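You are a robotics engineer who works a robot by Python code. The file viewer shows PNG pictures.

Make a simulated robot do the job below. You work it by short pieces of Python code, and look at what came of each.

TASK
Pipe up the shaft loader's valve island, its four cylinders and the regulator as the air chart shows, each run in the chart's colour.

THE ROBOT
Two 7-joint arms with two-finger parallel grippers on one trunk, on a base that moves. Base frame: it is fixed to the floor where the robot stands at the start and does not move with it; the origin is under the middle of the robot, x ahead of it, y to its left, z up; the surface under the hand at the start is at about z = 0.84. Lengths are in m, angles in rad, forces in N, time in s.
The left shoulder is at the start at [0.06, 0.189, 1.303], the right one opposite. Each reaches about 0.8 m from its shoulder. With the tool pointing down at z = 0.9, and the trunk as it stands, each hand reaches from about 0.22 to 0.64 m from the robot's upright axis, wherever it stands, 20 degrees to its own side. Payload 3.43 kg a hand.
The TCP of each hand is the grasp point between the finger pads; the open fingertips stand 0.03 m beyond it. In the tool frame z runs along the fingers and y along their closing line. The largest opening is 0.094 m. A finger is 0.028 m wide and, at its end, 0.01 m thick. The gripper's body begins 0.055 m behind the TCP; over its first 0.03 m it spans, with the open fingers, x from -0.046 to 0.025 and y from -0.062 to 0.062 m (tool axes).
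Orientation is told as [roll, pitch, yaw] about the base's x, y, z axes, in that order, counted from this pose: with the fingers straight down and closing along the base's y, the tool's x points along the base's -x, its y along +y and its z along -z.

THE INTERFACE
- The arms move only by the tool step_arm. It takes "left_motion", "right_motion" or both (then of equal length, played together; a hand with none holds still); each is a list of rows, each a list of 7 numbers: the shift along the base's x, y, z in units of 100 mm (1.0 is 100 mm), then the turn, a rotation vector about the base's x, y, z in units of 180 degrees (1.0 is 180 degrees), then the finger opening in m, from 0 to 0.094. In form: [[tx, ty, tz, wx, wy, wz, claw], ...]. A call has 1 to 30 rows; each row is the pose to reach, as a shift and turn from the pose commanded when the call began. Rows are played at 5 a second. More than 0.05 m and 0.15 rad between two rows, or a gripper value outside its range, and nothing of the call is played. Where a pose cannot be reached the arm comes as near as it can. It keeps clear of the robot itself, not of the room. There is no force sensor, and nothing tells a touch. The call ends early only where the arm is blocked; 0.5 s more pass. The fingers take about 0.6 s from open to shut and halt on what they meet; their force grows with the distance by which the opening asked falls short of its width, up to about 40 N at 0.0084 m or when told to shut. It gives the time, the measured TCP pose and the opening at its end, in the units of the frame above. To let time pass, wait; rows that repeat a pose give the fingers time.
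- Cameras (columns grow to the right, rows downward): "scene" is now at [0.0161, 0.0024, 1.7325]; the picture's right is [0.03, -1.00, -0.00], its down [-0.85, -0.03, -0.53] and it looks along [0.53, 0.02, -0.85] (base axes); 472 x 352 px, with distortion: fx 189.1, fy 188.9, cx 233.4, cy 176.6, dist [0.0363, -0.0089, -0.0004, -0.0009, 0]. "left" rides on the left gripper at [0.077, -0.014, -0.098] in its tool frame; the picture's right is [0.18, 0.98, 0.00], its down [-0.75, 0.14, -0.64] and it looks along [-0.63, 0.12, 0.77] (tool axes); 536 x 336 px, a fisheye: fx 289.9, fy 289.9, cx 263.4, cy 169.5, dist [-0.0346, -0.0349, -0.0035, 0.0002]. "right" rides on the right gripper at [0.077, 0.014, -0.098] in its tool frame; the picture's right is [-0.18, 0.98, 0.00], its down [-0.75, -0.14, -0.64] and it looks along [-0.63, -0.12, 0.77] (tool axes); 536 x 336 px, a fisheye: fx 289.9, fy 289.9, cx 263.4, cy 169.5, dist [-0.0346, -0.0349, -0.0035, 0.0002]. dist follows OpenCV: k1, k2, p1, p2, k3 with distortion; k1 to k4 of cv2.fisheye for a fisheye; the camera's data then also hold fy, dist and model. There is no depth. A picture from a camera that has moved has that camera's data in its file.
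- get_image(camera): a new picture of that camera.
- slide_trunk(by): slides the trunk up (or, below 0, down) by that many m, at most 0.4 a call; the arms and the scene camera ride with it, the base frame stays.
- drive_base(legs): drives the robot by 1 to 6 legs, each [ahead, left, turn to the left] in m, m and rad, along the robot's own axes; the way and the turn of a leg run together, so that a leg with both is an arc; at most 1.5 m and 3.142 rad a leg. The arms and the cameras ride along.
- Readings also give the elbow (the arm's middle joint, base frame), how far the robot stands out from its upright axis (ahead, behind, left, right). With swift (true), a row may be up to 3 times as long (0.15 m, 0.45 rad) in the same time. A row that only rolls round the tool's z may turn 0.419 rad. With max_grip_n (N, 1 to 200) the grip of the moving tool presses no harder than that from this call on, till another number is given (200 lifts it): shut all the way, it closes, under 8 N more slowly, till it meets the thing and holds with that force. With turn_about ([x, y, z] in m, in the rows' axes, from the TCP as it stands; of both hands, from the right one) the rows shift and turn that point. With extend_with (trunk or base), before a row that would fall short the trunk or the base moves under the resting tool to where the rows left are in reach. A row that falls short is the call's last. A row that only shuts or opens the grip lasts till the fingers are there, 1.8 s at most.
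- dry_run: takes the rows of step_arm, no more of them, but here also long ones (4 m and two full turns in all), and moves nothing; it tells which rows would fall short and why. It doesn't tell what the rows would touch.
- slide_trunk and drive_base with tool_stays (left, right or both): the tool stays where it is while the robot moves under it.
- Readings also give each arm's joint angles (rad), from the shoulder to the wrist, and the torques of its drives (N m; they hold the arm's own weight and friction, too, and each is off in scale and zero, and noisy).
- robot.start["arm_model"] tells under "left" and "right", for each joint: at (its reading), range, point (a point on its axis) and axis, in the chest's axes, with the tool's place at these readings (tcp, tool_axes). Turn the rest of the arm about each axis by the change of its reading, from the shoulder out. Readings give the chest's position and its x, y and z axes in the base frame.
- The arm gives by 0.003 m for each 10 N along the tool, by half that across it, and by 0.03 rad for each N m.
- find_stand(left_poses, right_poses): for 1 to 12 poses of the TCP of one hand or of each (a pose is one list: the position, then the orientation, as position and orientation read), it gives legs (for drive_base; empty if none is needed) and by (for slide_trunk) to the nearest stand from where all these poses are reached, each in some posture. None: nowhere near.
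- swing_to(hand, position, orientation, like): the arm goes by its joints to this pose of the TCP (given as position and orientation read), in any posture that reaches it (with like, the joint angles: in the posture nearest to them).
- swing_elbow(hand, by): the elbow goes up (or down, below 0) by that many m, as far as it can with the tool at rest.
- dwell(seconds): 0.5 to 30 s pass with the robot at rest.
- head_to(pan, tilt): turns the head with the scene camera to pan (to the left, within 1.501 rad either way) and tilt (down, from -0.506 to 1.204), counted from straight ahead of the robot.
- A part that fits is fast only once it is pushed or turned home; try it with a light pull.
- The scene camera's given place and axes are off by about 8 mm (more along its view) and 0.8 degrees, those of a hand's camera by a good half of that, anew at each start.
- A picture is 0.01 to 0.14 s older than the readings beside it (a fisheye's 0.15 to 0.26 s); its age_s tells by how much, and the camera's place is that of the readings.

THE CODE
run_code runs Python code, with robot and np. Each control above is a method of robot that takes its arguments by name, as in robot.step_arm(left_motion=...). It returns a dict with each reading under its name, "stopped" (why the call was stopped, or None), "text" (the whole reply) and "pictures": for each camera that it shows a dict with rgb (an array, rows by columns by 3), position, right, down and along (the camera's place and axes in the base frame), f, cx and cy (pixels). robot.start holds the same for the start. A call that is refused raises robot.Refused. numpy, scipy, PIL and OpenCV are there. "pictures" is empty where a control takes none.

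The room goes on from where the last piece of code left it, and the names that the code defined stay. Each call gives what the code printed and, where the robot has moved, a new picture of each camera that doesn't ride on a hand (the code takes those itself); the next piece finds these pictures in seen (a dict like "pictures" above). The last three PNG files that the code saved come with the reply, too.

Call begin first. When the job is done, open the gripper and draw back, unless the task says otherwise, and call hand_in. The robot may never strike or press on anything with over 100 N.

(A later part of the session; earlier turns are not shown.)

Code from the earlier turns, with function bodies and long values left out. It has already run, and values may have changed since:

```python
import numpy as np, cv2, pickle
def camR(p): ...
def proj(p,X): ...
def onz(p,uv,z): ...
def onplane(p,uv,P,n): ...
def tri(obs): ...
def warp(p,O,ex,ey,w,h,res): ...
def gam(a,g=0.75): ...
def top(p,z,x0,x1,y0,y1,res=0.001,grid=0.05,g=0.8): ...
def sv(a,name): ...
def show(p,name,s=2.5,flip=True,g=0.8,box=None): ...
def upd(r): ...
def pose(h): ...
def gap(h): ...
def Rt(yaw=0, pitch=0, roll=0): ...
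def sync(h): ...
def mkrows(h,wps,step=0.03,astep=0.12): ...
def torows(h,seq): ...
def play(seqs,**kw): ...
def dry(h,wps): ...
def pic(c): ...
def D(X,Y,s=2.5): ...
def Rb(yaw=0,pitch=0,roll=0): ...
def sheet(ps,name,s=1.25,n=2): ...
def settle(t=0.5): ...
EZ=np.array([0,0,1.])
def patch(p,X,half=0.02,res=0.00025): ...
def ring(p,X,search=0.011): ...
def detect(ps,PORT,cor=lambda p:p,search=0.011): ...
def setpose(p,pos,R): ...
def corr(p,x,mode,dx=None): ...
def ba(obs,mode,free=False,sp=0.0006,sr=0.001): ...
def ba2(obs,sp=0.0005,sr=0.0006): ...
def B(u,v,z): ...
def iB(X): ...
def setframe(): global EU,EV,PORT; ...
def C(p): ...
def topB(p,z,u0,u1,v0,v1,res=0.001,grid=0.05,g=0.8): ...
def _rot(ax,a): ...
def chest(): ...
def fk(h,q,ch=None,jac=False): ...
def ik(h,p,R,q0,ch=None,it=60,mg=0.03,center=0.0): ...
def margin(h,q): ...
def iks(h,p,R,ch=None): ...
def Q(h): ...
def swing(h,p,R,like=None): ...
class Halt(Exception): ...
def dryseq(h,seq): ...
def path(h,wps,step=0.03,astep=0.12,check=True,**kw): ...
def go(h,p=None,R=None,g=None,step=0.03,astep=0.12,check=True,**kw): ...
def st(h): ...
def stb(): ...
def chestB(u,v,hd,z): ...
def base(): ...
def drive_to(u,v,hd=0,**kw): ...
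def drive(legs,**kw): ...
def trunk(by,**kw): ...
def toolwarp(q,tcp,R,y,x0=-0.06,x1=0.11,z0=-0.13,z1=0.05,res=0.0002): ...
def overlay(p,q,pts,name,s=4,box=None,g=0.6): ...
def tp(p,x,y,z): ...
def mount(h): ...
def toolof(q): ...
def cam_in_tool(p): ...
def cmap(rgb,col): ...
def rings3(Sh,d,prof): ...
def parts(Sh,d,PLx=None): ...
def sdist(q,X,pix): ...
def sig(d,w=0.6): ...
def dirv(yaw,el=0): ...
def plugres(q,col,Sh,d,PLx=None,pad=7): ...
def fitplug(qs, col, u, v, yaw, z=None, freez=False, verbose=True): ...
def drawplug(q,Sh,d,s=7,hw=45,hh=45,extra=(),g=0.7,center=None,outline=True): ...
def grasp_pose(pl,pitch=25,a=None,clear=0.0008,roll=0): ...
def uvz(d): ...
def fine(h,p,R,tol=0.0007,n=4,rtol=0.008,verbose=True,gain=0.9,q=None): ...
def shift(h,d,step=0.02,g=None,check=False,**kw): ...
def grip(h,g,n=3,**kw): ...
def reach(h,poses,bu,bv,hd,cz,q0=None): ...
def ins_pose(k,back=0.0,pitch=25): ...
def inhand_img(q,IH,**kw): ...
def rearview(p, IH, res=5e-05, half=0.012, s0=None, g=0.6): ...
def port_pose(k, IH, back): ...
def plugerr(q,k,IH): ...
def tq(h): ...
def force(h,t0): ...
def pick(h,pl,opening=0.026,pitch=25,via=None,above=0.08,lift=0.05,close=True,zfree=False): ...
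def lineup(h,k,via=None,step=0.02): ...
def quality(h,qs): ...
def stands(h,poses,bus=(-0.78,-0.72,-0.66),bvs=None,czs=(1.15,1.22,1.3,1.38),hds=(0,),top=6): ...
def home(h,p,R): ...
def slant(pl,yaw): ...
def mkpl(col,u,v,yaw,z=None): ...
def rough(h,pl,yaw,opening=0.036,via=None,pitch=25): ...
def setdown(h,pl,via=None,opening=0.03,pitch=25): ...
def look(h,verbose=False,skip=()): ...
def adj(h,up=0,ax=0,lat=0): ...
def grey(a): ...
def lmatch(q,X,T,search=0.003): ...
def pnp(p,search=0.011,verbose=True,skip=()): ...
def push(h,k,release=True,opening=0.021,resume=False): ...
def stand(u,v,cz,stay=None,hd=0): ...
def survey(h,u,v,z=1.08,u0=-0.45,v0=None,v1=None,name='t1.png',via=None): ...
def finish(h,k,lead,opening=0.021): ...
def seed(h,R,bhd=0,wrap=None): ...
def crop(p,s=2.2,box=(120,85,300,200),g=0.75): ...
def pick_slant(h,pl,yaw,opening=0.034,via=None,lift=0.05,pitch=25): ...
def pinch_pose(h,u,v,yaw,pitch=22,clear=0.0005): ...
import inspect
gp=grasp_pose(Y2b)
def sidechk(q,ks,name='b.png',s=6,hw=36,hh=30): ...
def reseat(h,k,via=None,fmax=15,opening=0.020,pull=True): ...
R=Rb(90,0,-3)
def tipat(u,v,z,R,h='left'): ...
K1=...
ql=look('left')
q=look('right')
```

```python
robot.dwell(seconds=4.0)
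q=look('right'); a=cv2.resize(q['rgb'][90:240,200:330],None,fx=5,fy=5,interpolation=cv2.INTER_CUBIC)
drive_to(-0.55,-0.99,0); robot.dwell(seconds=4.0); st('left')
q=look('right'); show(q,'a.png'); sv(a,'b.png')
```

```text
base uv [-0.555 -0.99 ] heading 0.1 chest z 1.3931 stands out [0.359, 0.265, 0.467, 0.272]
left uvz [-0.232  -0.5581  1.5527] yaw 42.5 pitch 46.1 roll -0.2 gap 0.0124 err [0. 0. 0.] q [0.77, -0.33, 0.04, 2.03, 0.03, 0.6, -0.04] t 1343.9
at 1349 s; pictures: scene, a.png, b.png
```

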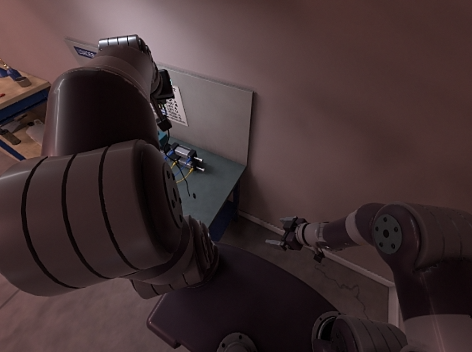

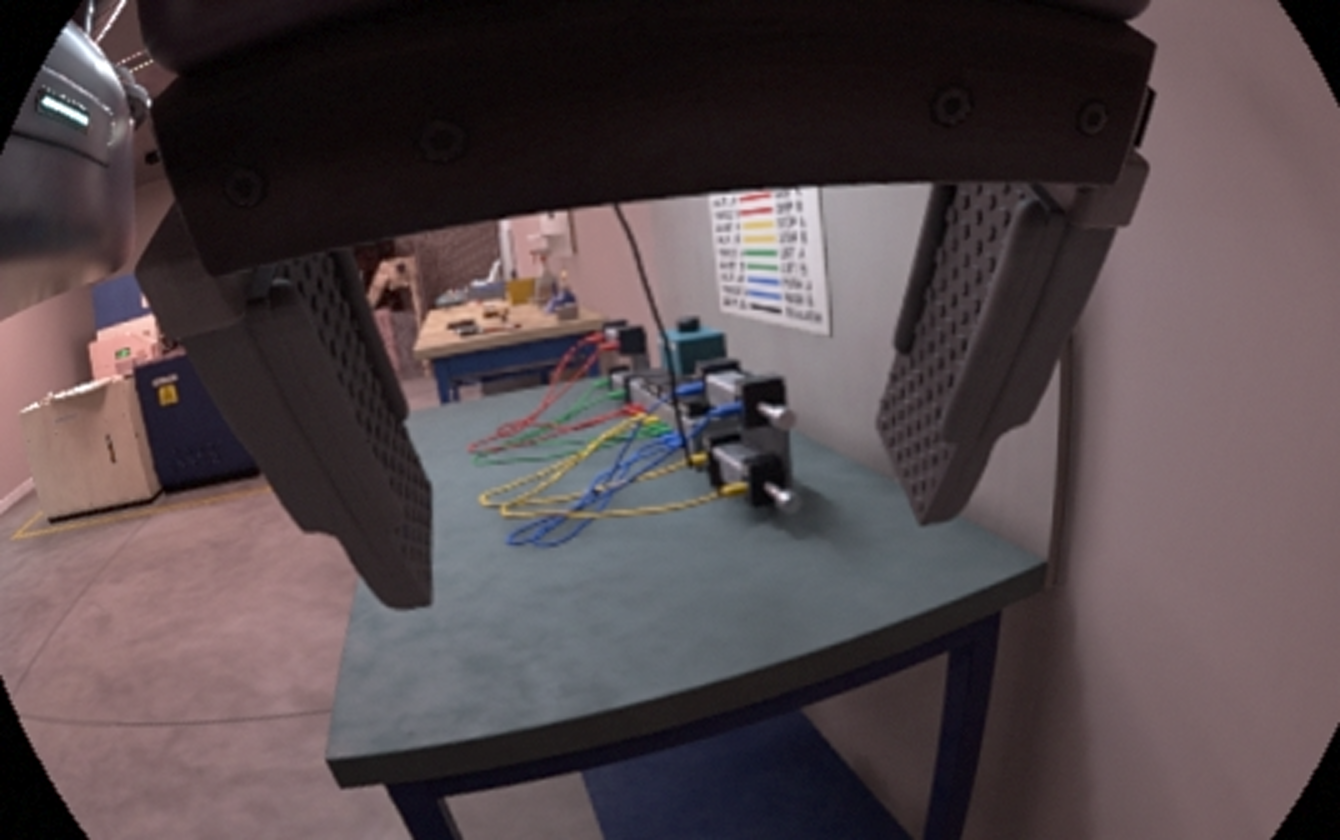

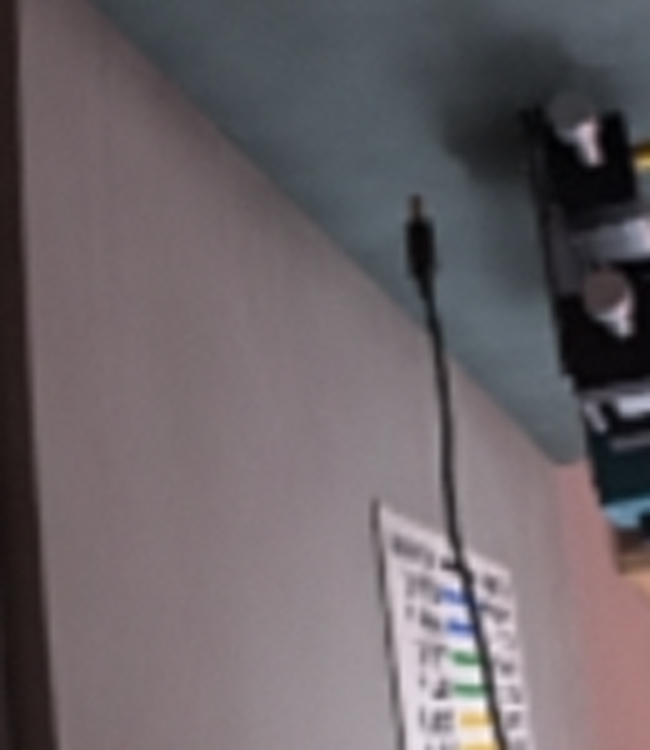

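```python
def zoom(q,x0,y0,x1,y1,s=6,flip=True):
    im=q['rgb'][::-1,::-1] if flip else q['rgb']
    return cv2.resize(np.ascontiguousarray(im[y0:y1,x0:x1]),None,fx=s,fy=s,interpolation=cv2.INTER_CUBIC)
a=zoom(q,230,140,330,230)
robot.dwell(seconds=1.0)
q2=look('right'); b_=zoom(q2,230,140,330,230)
p=pic('scene'); c_=zoom(p,150,130,250,220,flip=False)
sv(np.hstack([a,b_,c_]),'b.png')
```

```text
at 1355 s; pictures: scene, b.png
```

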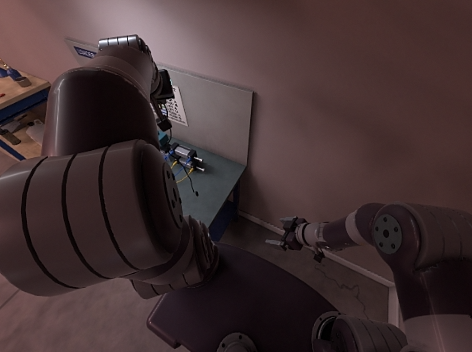

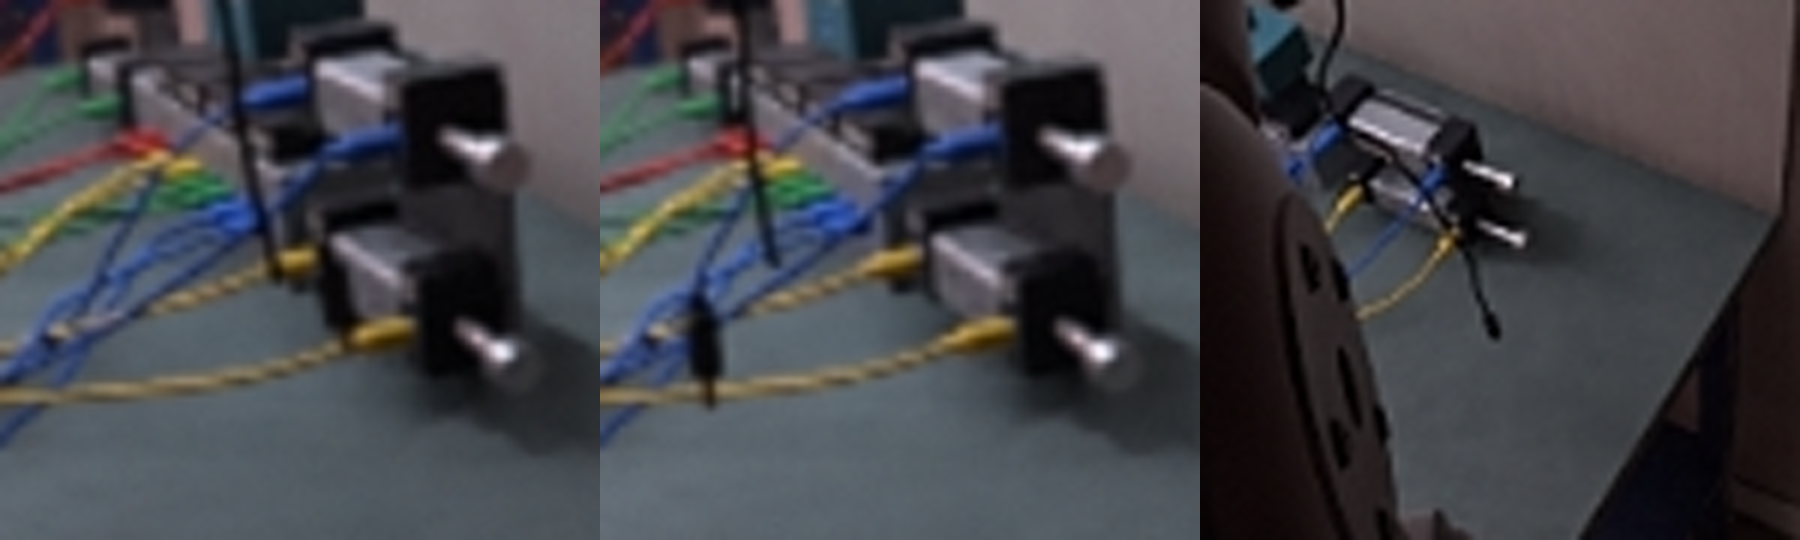

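```python
path('left',[(B(-0.21,-0.53,1.485),Rb(42,38))],step=0.01); robot.dwell(seconds=1.5)
q=look('right'); a=zoom(q,200,130,340,260,s=5)
path('left',[(B(-0.27,-0.53,1.44),Rb(45,32)),(B(-0.31,-0.53,1.39),Rb(50,26))],step=0.01); settle(); st('left')
q=look('right'); b_=zoom(q,200,130,340,260,s=5)
sv(np.hstack([a,b_]),'b.png')
```

```text
left uvz [-0.307  -0.5301  1.3902] yaw 50.0 pitch 25.8 roll -0.1 gap 0.0124 err [ 2.9 -1.   0.2] q [1.02, -0.2, 0.23, 2.21, 0.14, 0.46, -0.26] t 1367.8
at 1368 s; pictures: scene, b.png
```

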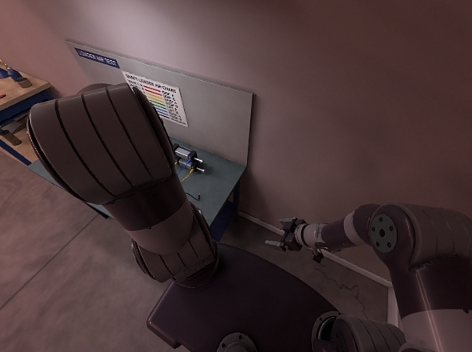

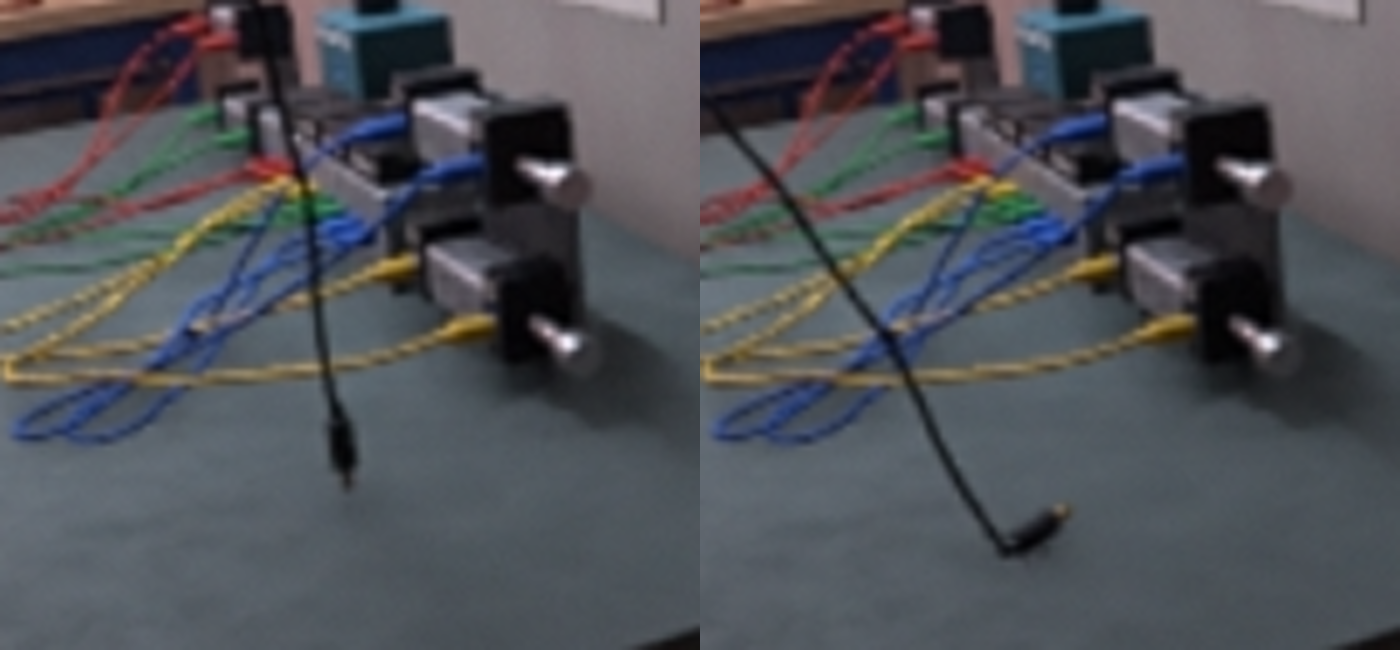

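```python
path('right',[(B(-0.27,-1.06,1.2),Rb(40,15),0.05),(B(-0.27,-1.14,1.22),Rb(0,0),0.05)]); st('right')
path('left',[(B(-0.35,-0.50,1.35),Rb(45,30))],step=0.01); st('left')
drive_to(-0.80,-0.96,0,tool_stays='left'); st('left')
path('left',[(B(-0.36,-0.46,1.31),Rb(15,25))],step=0.01); st('left')
drive_to(-0.80,-0.62,0,tool_stays='left'); st('left')
robot.head_to(pan=0.0,tilt=1.0)
q=look('left'); show(q,'a.png')
```

```text
Traceback (most recent call last):
  File "code151", line 1, in <module>
    path('right',[(B(-0.27,-1.06,1.2),Rb(40,15),0.05),(B(-0.27,-1.14,1.22),Rb(0,0),0.05)]); st('right')
    ~~~~^^^^^^^^^^^^^^^^^^^^^^^^^^^^^^^^^^^^^^^^^^^^^^^^^^^^^^^^^^^^^^^^^^^^^^^^^^^^^^^^^^
Halt: right hand would fall short: row 12 (row 12: joint 4 at its end (1 is at the shoulder); short by 0.011 m and 0.105 rad; another posture of the arm reaches the last pose; with extend_with the robot looks for a place from which the rows are in reach)
at 1368 s; pictures: scene
```

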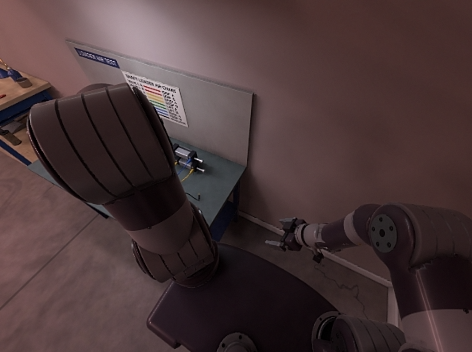

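```python
home('right',B(-0.22,-1.16,1.22),Rb(0,0))
path('left',[(B(-0.35,-0.50,1.35),Rb(45,30))],step=0.01); st('left')
drive_to(-0.80,-0.96,0,tool_stays='left'); st('left')
path('left',[(B(-0.36,-0.46,1.31),Rb(15,25))],step=0.01); st('left')
drive_to(-0.80,-0.62,0,tool_stays='left'); st('left')
robot.head_to(pan=0.0,tilt=1.0)
q=look('left'); show(q,'a.png')
```

```text
right uvz [-0.2206 -1.1591  1.2201] yaw 0.0 pitch 0.2 roll -0.1 gap 0.0939 err [-0.4  1.   0.1] q [-0.08, 0.09, 0.6, 2.09, -0.0, 0.36, 0.08] t 1370.8
left uvz [-0.3485 -0.4991  1.3484] yaw 45.2 pitch 29.8 roll 0.3 gap 0.0124 err [ 1.7  0.4 -1.6] q [1.27, -0.19, 0.43, 2.21, 0.82, 0.32, -1.22] t 1372.8
base uv [-0.798 -0.96 ] heading -0.3 chest z 1.4116 stands out [0.478, 0.262, 0.493, 0.258]
left uvz [-0.3495 -0.498   1.349 ] yaw 44.9 pitch 30.2 roll 0.1 gap 0.0124 err [0. 0. 0.] q [0.57, 0.37, 0.04, 1.93, -0.38, 0.3, 0.55] t 1378.5
left uvz [-0.3592 -0.4613  1.3101] yaw 15.0 pitch 25.3 roll -0.1 gap 0.0124 err [ 0.4 -1.5  0.1] q [0.78, 0.52, 0.06, 1.78, 0.52, 0.44, -0.96] t 1380.3
base uv [-0.798 -0.777] heading 0.4 chest z 1.4111 stands out [0.468, 0.263, 0.36, 0.258]
left uvz [-0.3605 -0.4586  1.3086] yaw 15.6 pitch 25.2 roll -0.1 gap 0.0124 err [0. 0. 0.] q [0.33, 0.28, 0.07, 2.2, 0.21, 0.15, -0.27] t 1384.8
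at 1386 s; pictures: scene, a.png
```

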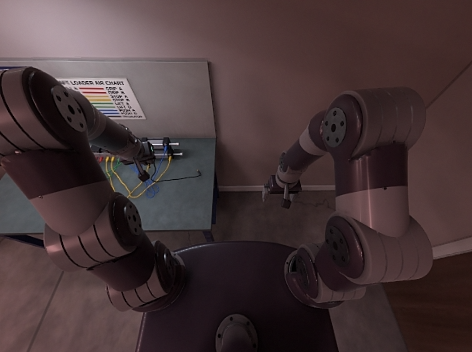

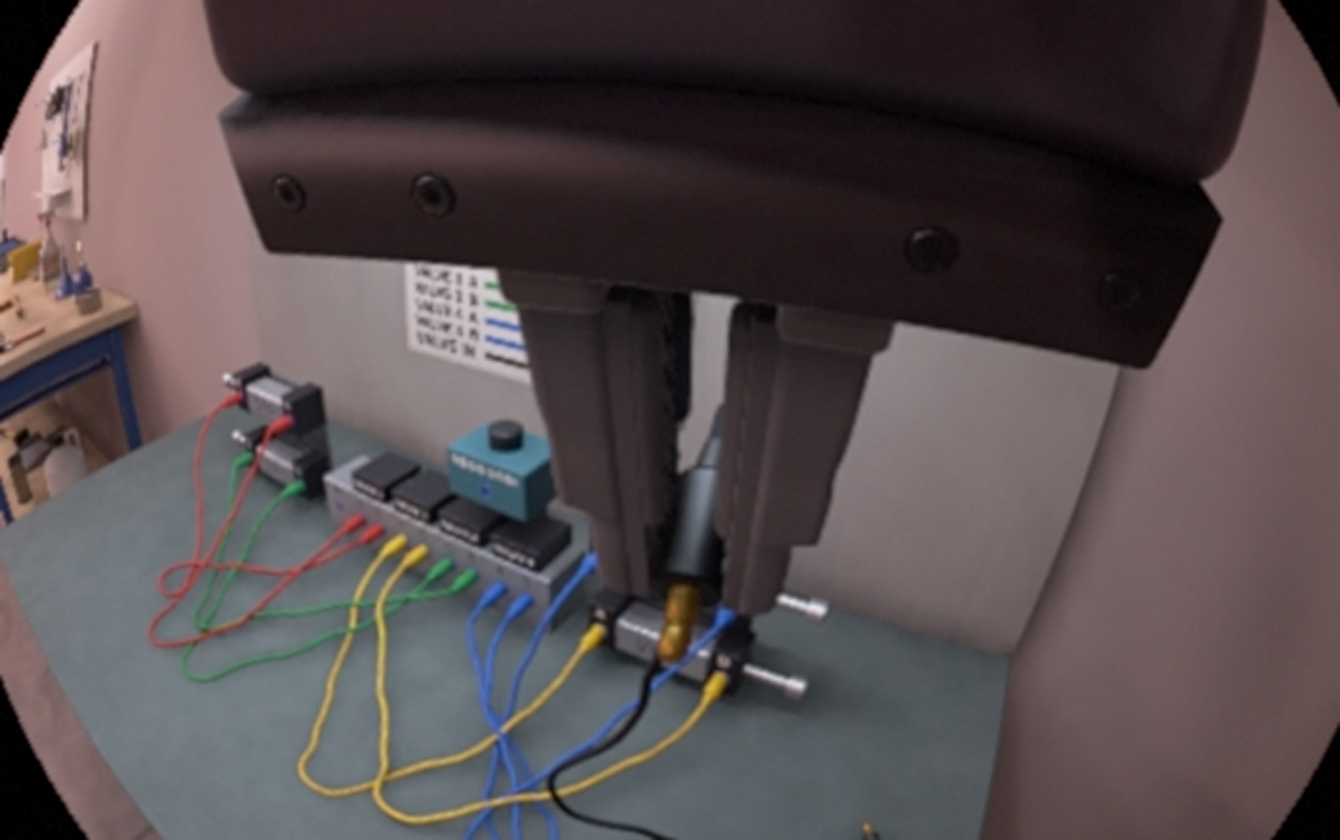

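```python
path('left',[(B(-0.37,-0.38,1.22),Rb(0,8))],step=0.012); st('left')
drive_to(-0.80,-0.55,0,tool_stays='left'); st('left')
path('left',[(B(-0.37,-0.24,1.11),Rb(-45,0))],step=0.012); st('left')
drive_to(-0.80,-0.35,0,tool_stays='left'); st('left')
trunk(-0.12,tool_stays='left'); st('left'); st('right')
p=pic('scene'); sv(zoom(p,120,110,340,260,s=5,flip=False),'a.png')
```

```text
left uvz [-0.3711 -0.3796  1.2206] yaw -0.1 pitch 8.1 roll 0.1 gap 0.0124 err [-1.   0.7  0.6] q [0.54, 0.61, 0.11, 1.87, 0.18, 0.43, -0.7] t 1388.9
base uv [-0.803 -0.551] heading 0.1 chest z 1.4122 stands out [0.466, 0.263, 0.263, 0.266]
left uvz [-0.3722 -0.381   1.2222] yaw -0.3 pitch 8.1 roll -0.1 gap 0.0124 err [0. 0. 0.] q [-0.07, 0.47, 0.18, 2.06, -0.03, 0.28, 0.09] t 1393.8
left uvz [-0.3696 -0.2406  1.1092] yaw -45.1 pitch 0.1 roll 0.2 gap 0.0124 err [ 0.2 -0.7 -0.8] q [0.31, 0.83, 0.25, 1.76, 0.0, 0.3, -1.1] t 1397.5
base uv [-0.793 -0.346] heading 0.1 chest z 1.4122 stands out [0.479, 0.263, 0.267, 0.263]
left uvz [-0.3699 -0.2354  1.1101] yaw -45.1 pitch 0.1 roll 0.2 gap 0.0124 err [0. 0. 0.] q [-0.22, 0.79, 0.29, 1.79, -0.0, 0.26, -0.56] t 1402.2
left uvz [-0.3688 -0.2364  1.1101] yaw -45.1 pitch 0.1 roll 0.2 gap 0.0124 err [0. 0. 0.] q [-0.22, 0.5, 0.22, 1.89, -0.0, 0.53, -0.57] t 1404.7
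right uvz [-0.4633 -0.5122  1.1001] yaw 0.1 pitch 0.1 roll -0.1 gap 0.0939 err [0. 0. 0.] q [-0.08, 0.08, 0.66, 2.05, -0.0, 0.35, 0.08] t 1404.7
at 1405 s; pictures: scene, a.png
```

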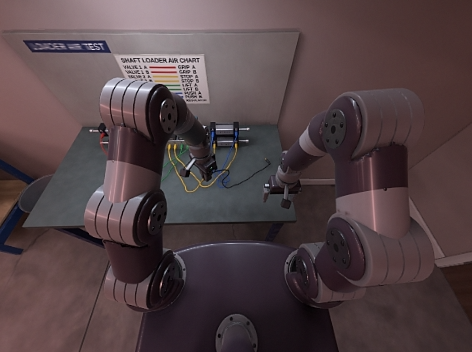

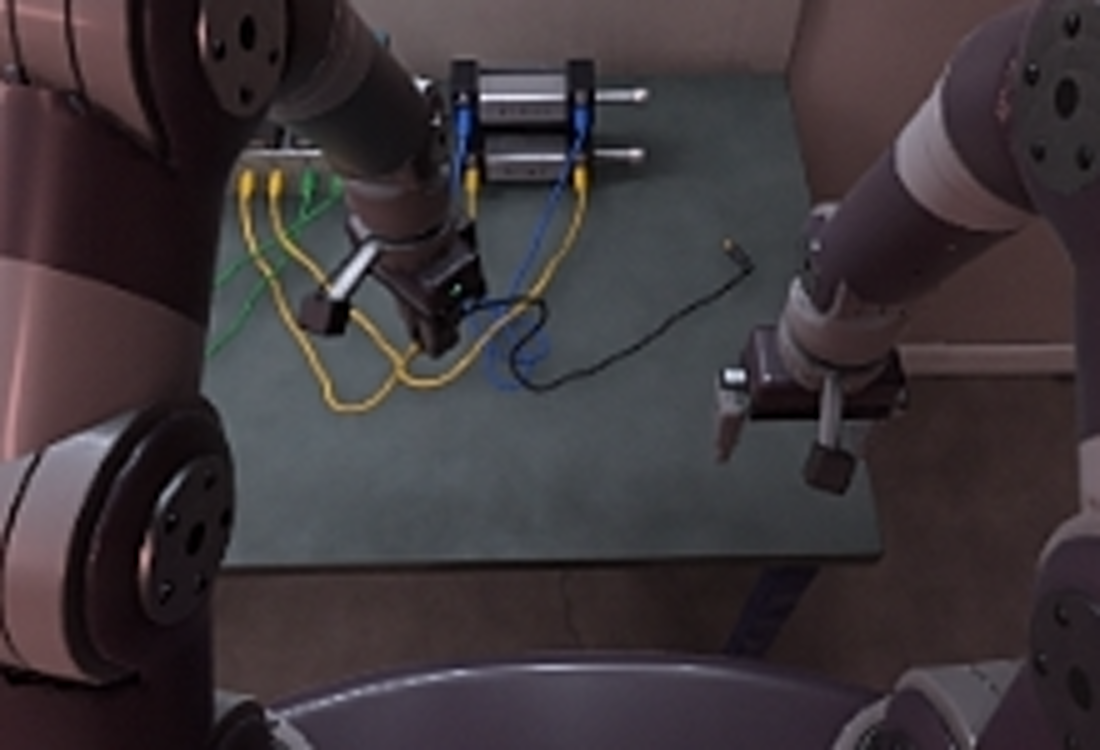

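```python
R=Rb(-100,0)
path('left',[(B(-0.375,-0.12,1.0),Rb(-85,0)),(tipat(-0.375,-0.04,0.88,R),R)],step=0.012); settle(); st('left')
q=look('left'); show(q,'a.png')
go('left',tipat(-0.375,-0.035,0.8435,R),R,step=0.008); settle(); st('left')
grip('left',0.017,3); settle(); grip('left',0.03,3); shift('left',EZ*0.04,step=0.012); settle()
q=look('left'); show(q,'b.png')
p=pic('scene'); sv(zoom(p,120,110,340,260,s=5,flip=False),'c.png')
```

```text
left uvz [-0.3774 -0.0388  0.9096] yaw -99.8 pitch -0.1 roll -0.2 gap 0.0124 err [-0.7  1.2 -0.4] q [0.31, 1.0, 0.38, 1.59, -0.02, 0.17, -2.04] t 1410.6
left uvz [-0.3764 -0.0331  0.8736] yaw -99.8 pitch -0.1 roll -0.2 gap 0.0124 err [0.5 1.6 0.1] q [0.33, 1.11, 0.38, 1.5, -0.02, 0.15, -2.05] t 1413.2
at 1417 s; pictures: scene, a.png, b.png, c.png
```

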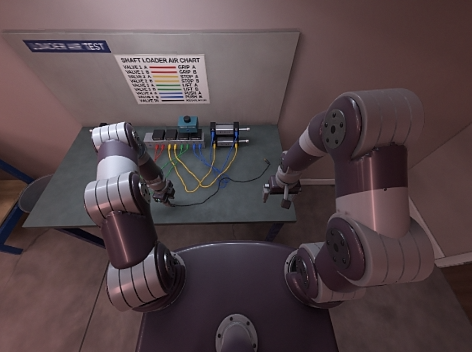

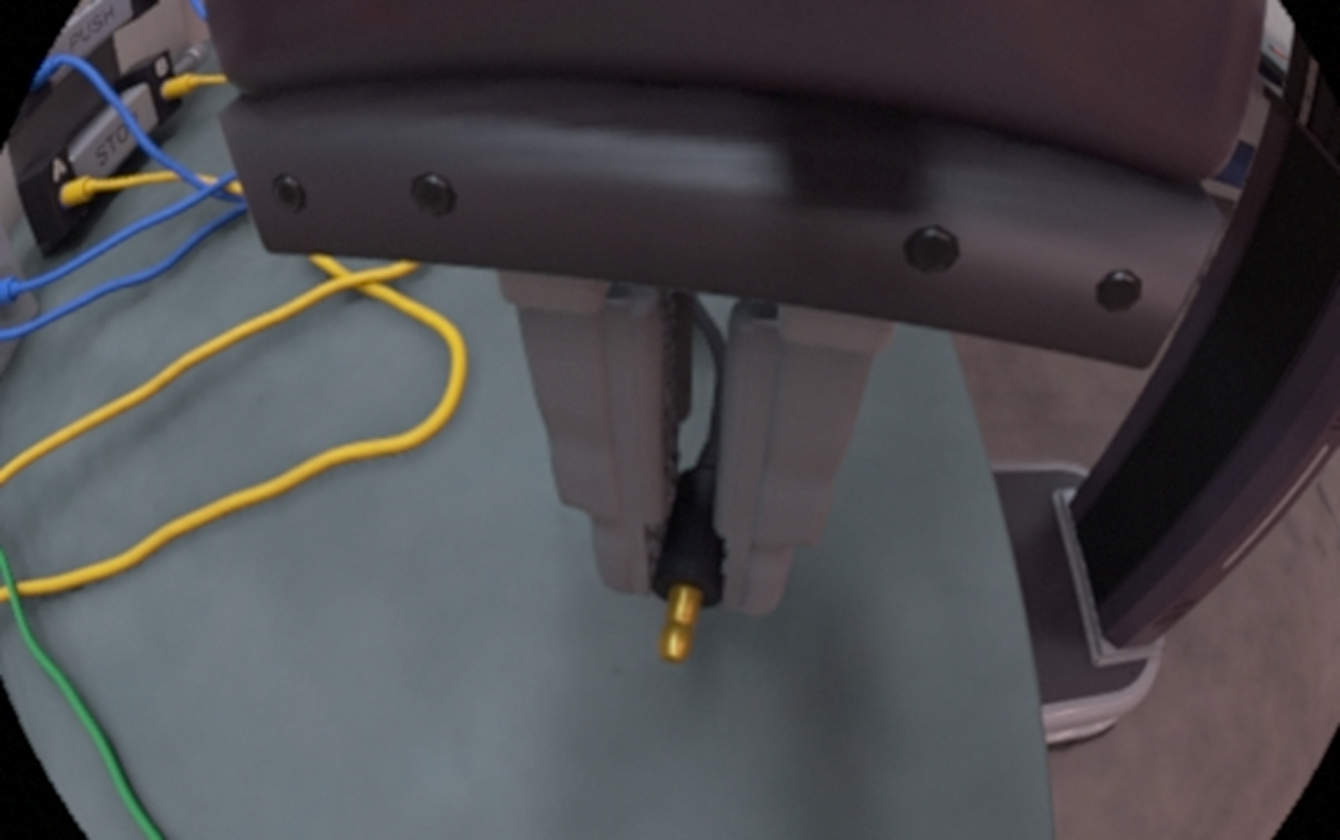

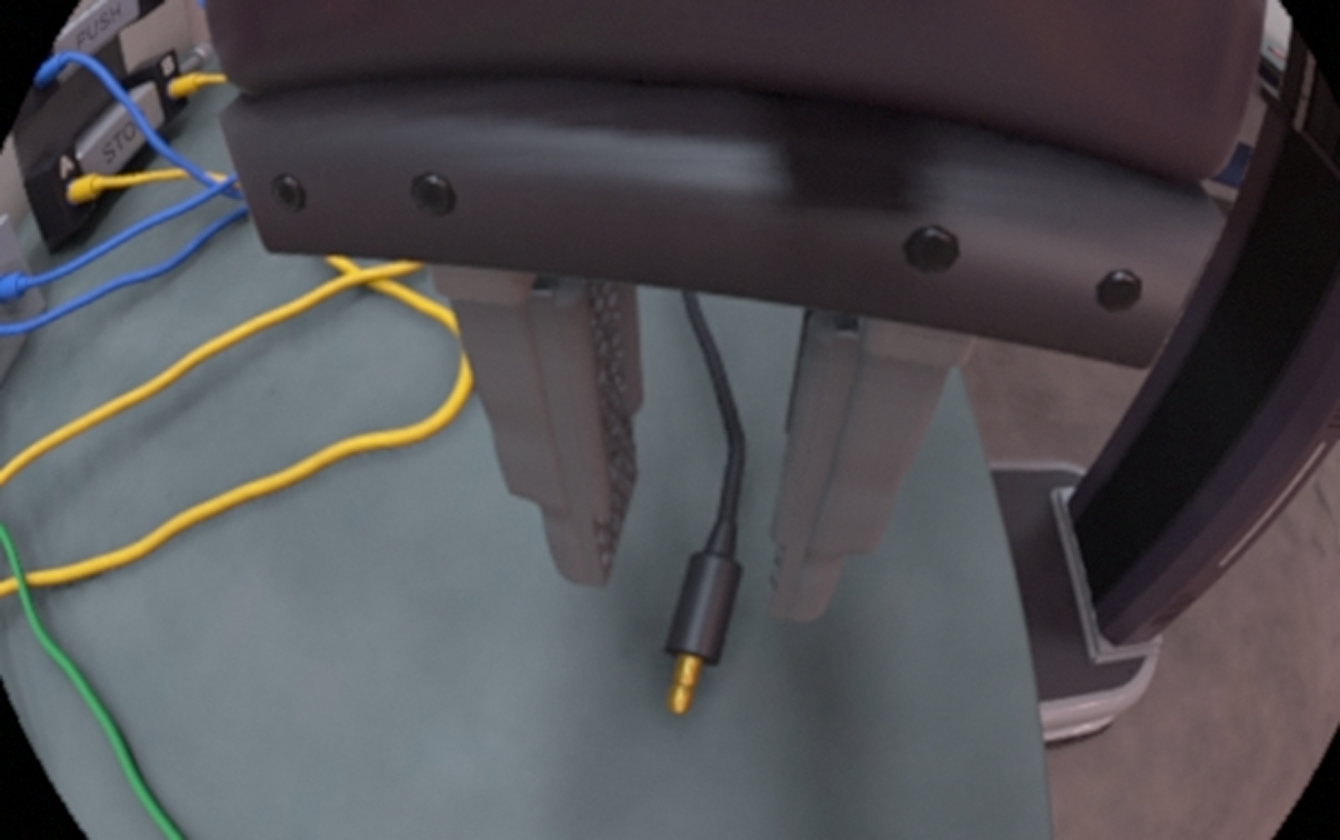

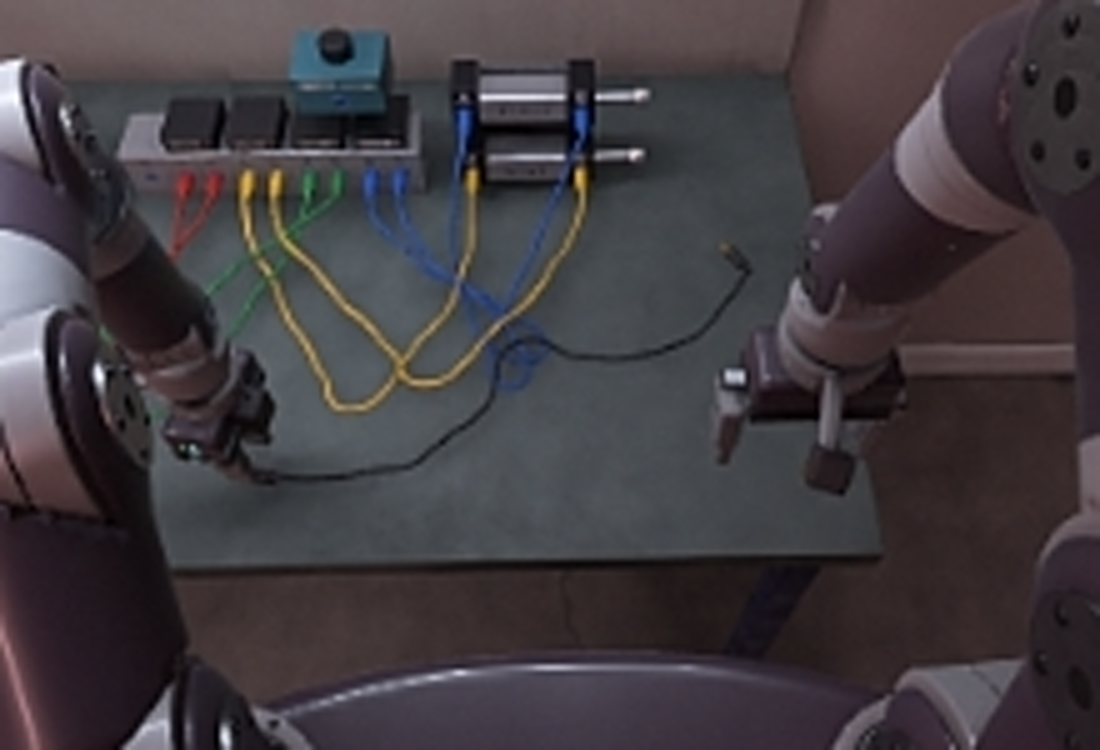

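```python
qK=q
path('left',[(B(-0.39,-0.04,1.0),Rb(-70,0),0.05),(B(-0.42,-0.05,1.10),Rb(0,0),0.05)])
path('right',[(B(-0.22,-0.57,0.99),Rb(20,5),0.094)]); settle(); st('right')
q=look('right',True); show(q,'a.png')
sv(topB(q,0.847,-0.24,-0.06,-0.66,-0.46,0.0002),'t1.png')
import dis
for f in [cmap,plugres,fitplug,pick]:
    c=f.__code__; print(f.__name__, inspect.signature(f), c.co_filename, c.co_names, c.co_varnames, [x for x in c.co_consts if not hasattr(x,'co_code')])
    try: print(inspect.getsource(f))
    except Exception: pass
```

```text
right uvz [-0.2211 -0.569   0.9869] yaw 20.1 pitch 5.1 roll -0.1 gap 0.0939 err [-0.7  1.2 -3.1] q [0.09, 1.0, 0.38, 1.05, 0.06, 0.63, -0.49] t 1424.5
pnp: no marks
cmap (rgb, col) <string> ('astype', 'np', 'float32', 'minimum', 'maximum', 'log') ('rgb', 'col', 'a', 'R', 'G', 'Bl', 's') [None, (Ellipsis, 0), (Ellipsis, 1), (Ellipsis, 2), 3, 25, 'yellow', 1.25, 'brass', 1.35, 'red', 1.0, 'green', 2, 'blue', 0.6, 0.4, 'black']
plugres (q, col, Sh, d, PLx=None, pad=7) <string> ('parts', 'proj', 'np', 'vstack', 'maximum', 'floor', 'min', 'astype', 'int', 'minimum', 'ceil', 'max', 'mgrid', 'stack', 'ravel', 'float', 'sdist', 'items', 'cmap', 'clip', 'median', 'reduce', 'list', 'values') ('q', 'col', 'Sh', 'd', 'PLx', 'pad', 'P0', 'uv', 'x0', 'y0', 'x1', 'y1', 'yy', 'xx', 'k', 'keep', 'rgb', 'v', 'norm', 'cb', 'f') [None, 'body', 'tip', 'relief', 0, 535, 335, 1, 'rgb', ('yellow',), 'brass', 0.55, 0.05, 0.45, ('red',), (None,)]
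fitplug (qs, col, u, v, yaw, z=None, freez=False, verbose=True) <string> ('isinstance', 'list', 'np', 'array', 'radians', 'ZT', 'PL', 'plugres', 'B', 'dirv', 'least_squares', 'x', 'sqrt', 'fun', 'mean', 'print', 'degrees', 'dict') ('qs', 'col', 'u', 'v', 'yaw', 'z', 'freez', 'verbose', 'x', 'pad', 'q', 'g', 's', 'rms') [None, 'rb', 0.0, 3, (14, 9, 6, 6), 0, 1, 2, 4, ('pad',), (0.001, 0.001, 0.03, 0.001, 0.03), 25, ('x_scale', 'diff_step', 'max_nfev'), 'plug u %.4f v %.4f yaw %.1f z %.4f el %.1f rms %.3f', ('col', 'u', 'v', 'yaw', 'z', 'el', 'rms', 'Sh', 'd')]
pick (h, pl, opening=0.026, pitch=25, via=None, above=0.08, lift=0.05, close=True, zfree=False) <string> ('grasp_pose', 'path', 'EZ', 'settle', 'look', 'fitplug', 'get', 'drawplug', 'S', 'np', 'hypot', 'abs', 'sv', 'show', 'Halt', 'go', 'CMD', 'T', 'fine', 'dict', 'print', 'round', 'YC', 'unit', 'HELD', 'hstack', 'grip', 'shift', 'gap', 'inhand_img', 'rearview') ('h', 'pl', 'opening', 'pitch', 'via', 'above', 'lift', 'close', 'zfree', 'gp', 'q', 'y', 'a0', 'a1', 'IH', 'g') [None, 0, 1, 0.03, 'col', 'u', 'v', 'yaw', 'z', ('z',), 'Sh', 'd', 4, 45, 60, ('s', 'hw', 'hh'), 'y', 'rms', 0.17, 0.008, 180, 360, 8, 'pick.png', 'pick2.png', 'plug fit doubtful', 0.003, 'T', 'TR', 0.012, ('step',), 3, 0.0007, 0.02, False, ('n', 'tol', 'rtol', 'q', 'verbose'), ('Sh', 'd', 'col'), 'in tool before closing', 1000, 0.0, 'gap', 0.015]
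at 1425 s; pictures: scene, a.png, t1.png
```

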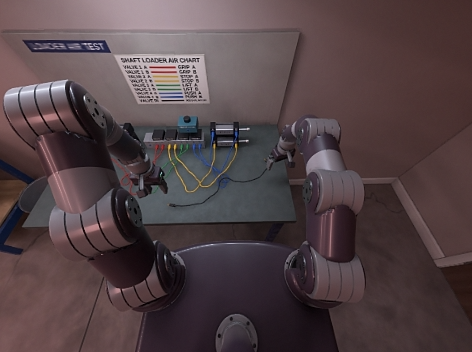

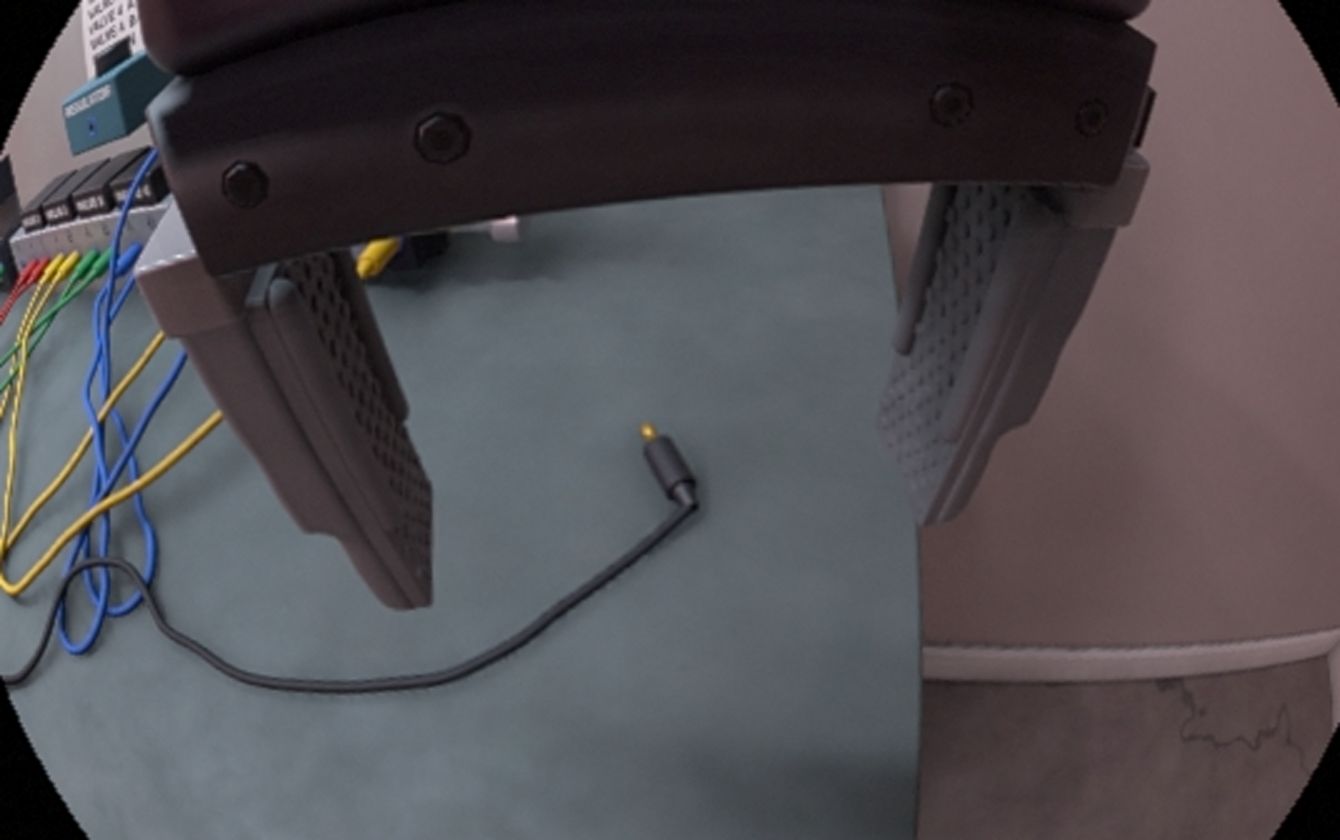

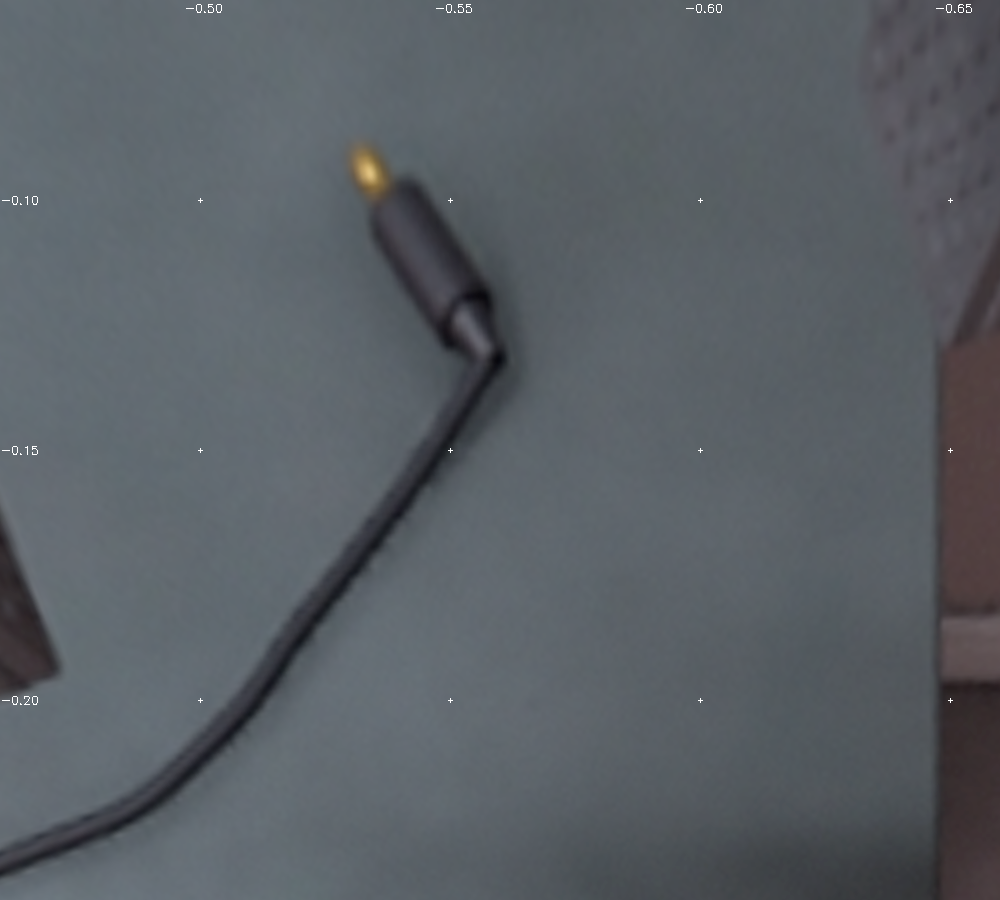

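```python
_cmap0=globals().get('_cmap0',cmap)
def maps(qq,c,hw=30):
    uv=proj(qq,c[None])[0] if True else None
    x,y=int(uv[0]),int(uv[1]); a=qq['rgb'][max(0,y-hw):y+hw,x-hw:x+hw].astype(np.float32)
    R_,G_,B_=a[...,0],a[...,1],a[...,2]; s=(R_+G_+B_)/3
    m1=-np.log(s+5); m2=(0.6*R_+0.4*B_-G_)/(s+25); m3=(m1*1.0+m2*6)
    out=[a.astype(np.uint8)]
    for m in (_cmap0(a.astype(np.uint8),'black'),m2,m3):
        lo,hi=np.percentile(m,[20,98]); g=np.clip((m-lo)/(hi-lo),0,1)*255; out.append(np.repeat(g[...,None],3,2).astype(np.uint8))
    return cv2.resize(np.hstack(out),None,fx=6,fy=6,interpolation=cv2.INTER_NEAREST)
sv(np.vstack([maps(q,B(-0.112,-0.546,0.847)),maps(qK,B(-0.376,-0.035,0.847))]),'b.png')
K2=fitplug(q,'black',-0.101,-0.539,33); sv(drawplug(q,K2['Sh'],K2['d'],s=8,hw=40,hh=40),'c.png')
```

```text
black plug u -0.1037 v -0.5401 yaw 33.4 z 0.8470 el 0.0 rms 0.211
at 1425 s; pictures: b.png, c.png
```

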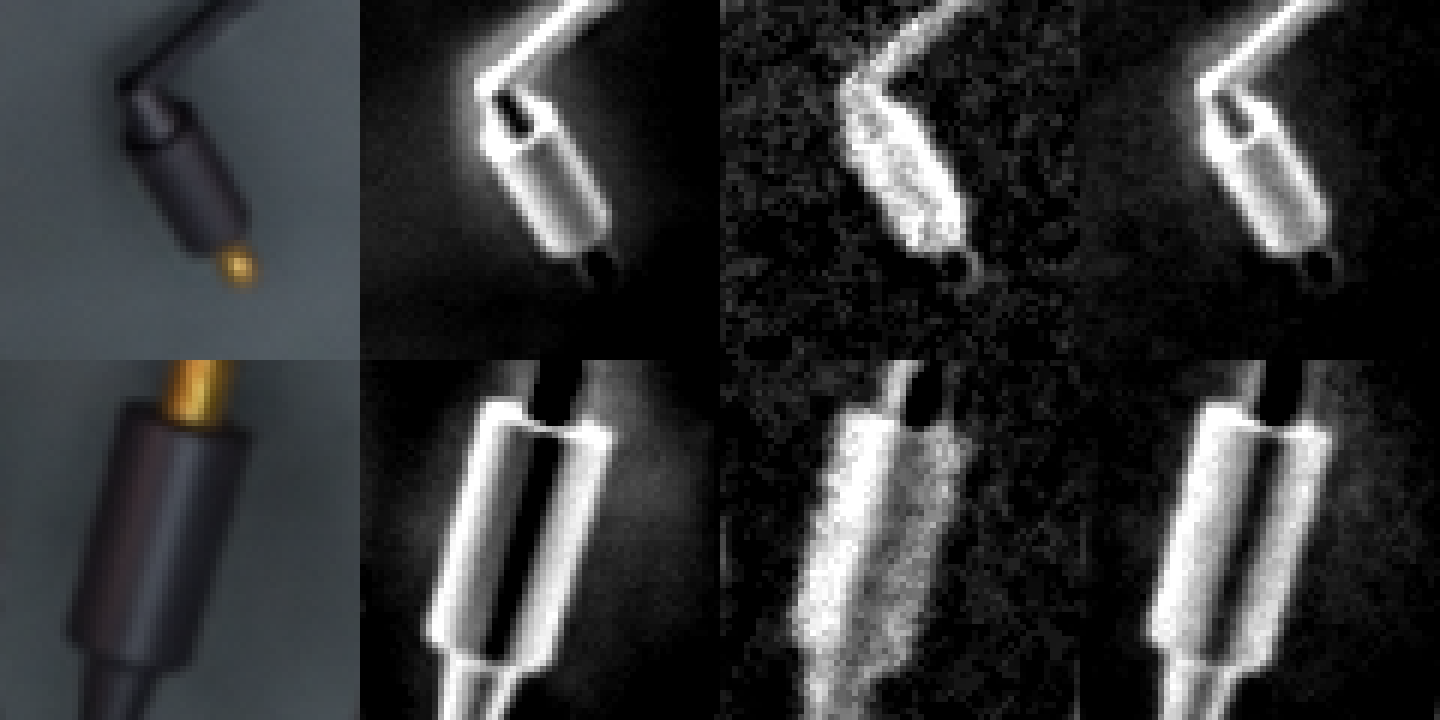

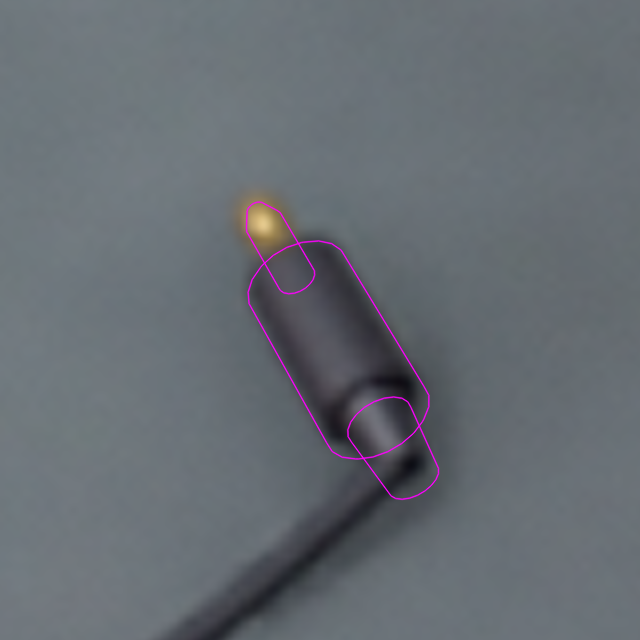

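```python
def cmap(rgb,col):
    if col!='black': return _cmap0(rgb,col)
    a=rgb.astype(np.float32); R_,G_,B_=a[...,0],a[...,1],a[...,2]; s=(R_+G_+B_)/3
    m2=cv2.GaussianBlur((0.45*R_+0.55*B_-G_)/(s+25),(0,0),0.7); m=-np.log(s+5)*0.7+m2*9
    m=m-np.percentile(m,25); hi=np.percentile(m,88)
    m=np.clip(m/max(hi*0.8,1e-3),0,1).astype(np.float32)
    return cv2.morphologyEx(m,cv2.MORPH_CLOSE,cv2.getStructuringElement(cv2.MORPH_ELLIPSE,(5,5)))
K2=fitplug(q,'black',-0.101,-0.539,33); a=drawplug(q,K2['Sh'],K2['d'],s=8,hw=40,hh=45)
K1=fitplug(qK,'black',-0.374,-0.021,80); b_=drawplug(qK,K1['Sh'],K1['d'],s=8,hw=40,hh=45)
sv(np.hstack([a,b_]),'c.png')
gp=grasp_pose(K2)
o=stands('right',[gp,(gp[0]+EZ*0.07,gp[1])],bus=(-0.80,-0.75),bvs=(-0.25,-0.35,-0.45,-0.55),czs=(1.15,1.2,1.25),hds=(0,),top=6)
o=stands('right',[ins_pose('RG',0),ins_pose('RG',0.06)],bus=(-0.74,-0.70,-0.66),bvs=(-0.05,0.02,0.09),czs=(1.16,1.2,1.25),top=4)
```

```text
Traceback (most recent call last):
  File "code157", line 8, in <module>
    K2=fitplug(q,'black',-0.101,-0.539,33); a=drawplug(q,K2['Sh'],K2['d'],s=8,hw=40,hh=45)
ValueError: all the input arrays must have same number of dimensions, but the array at index 0 has 2 dimension(s) and the array at index 1 has 1 dimension(s)
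at 1425 s; pictures: none, as the robot has not moved
```

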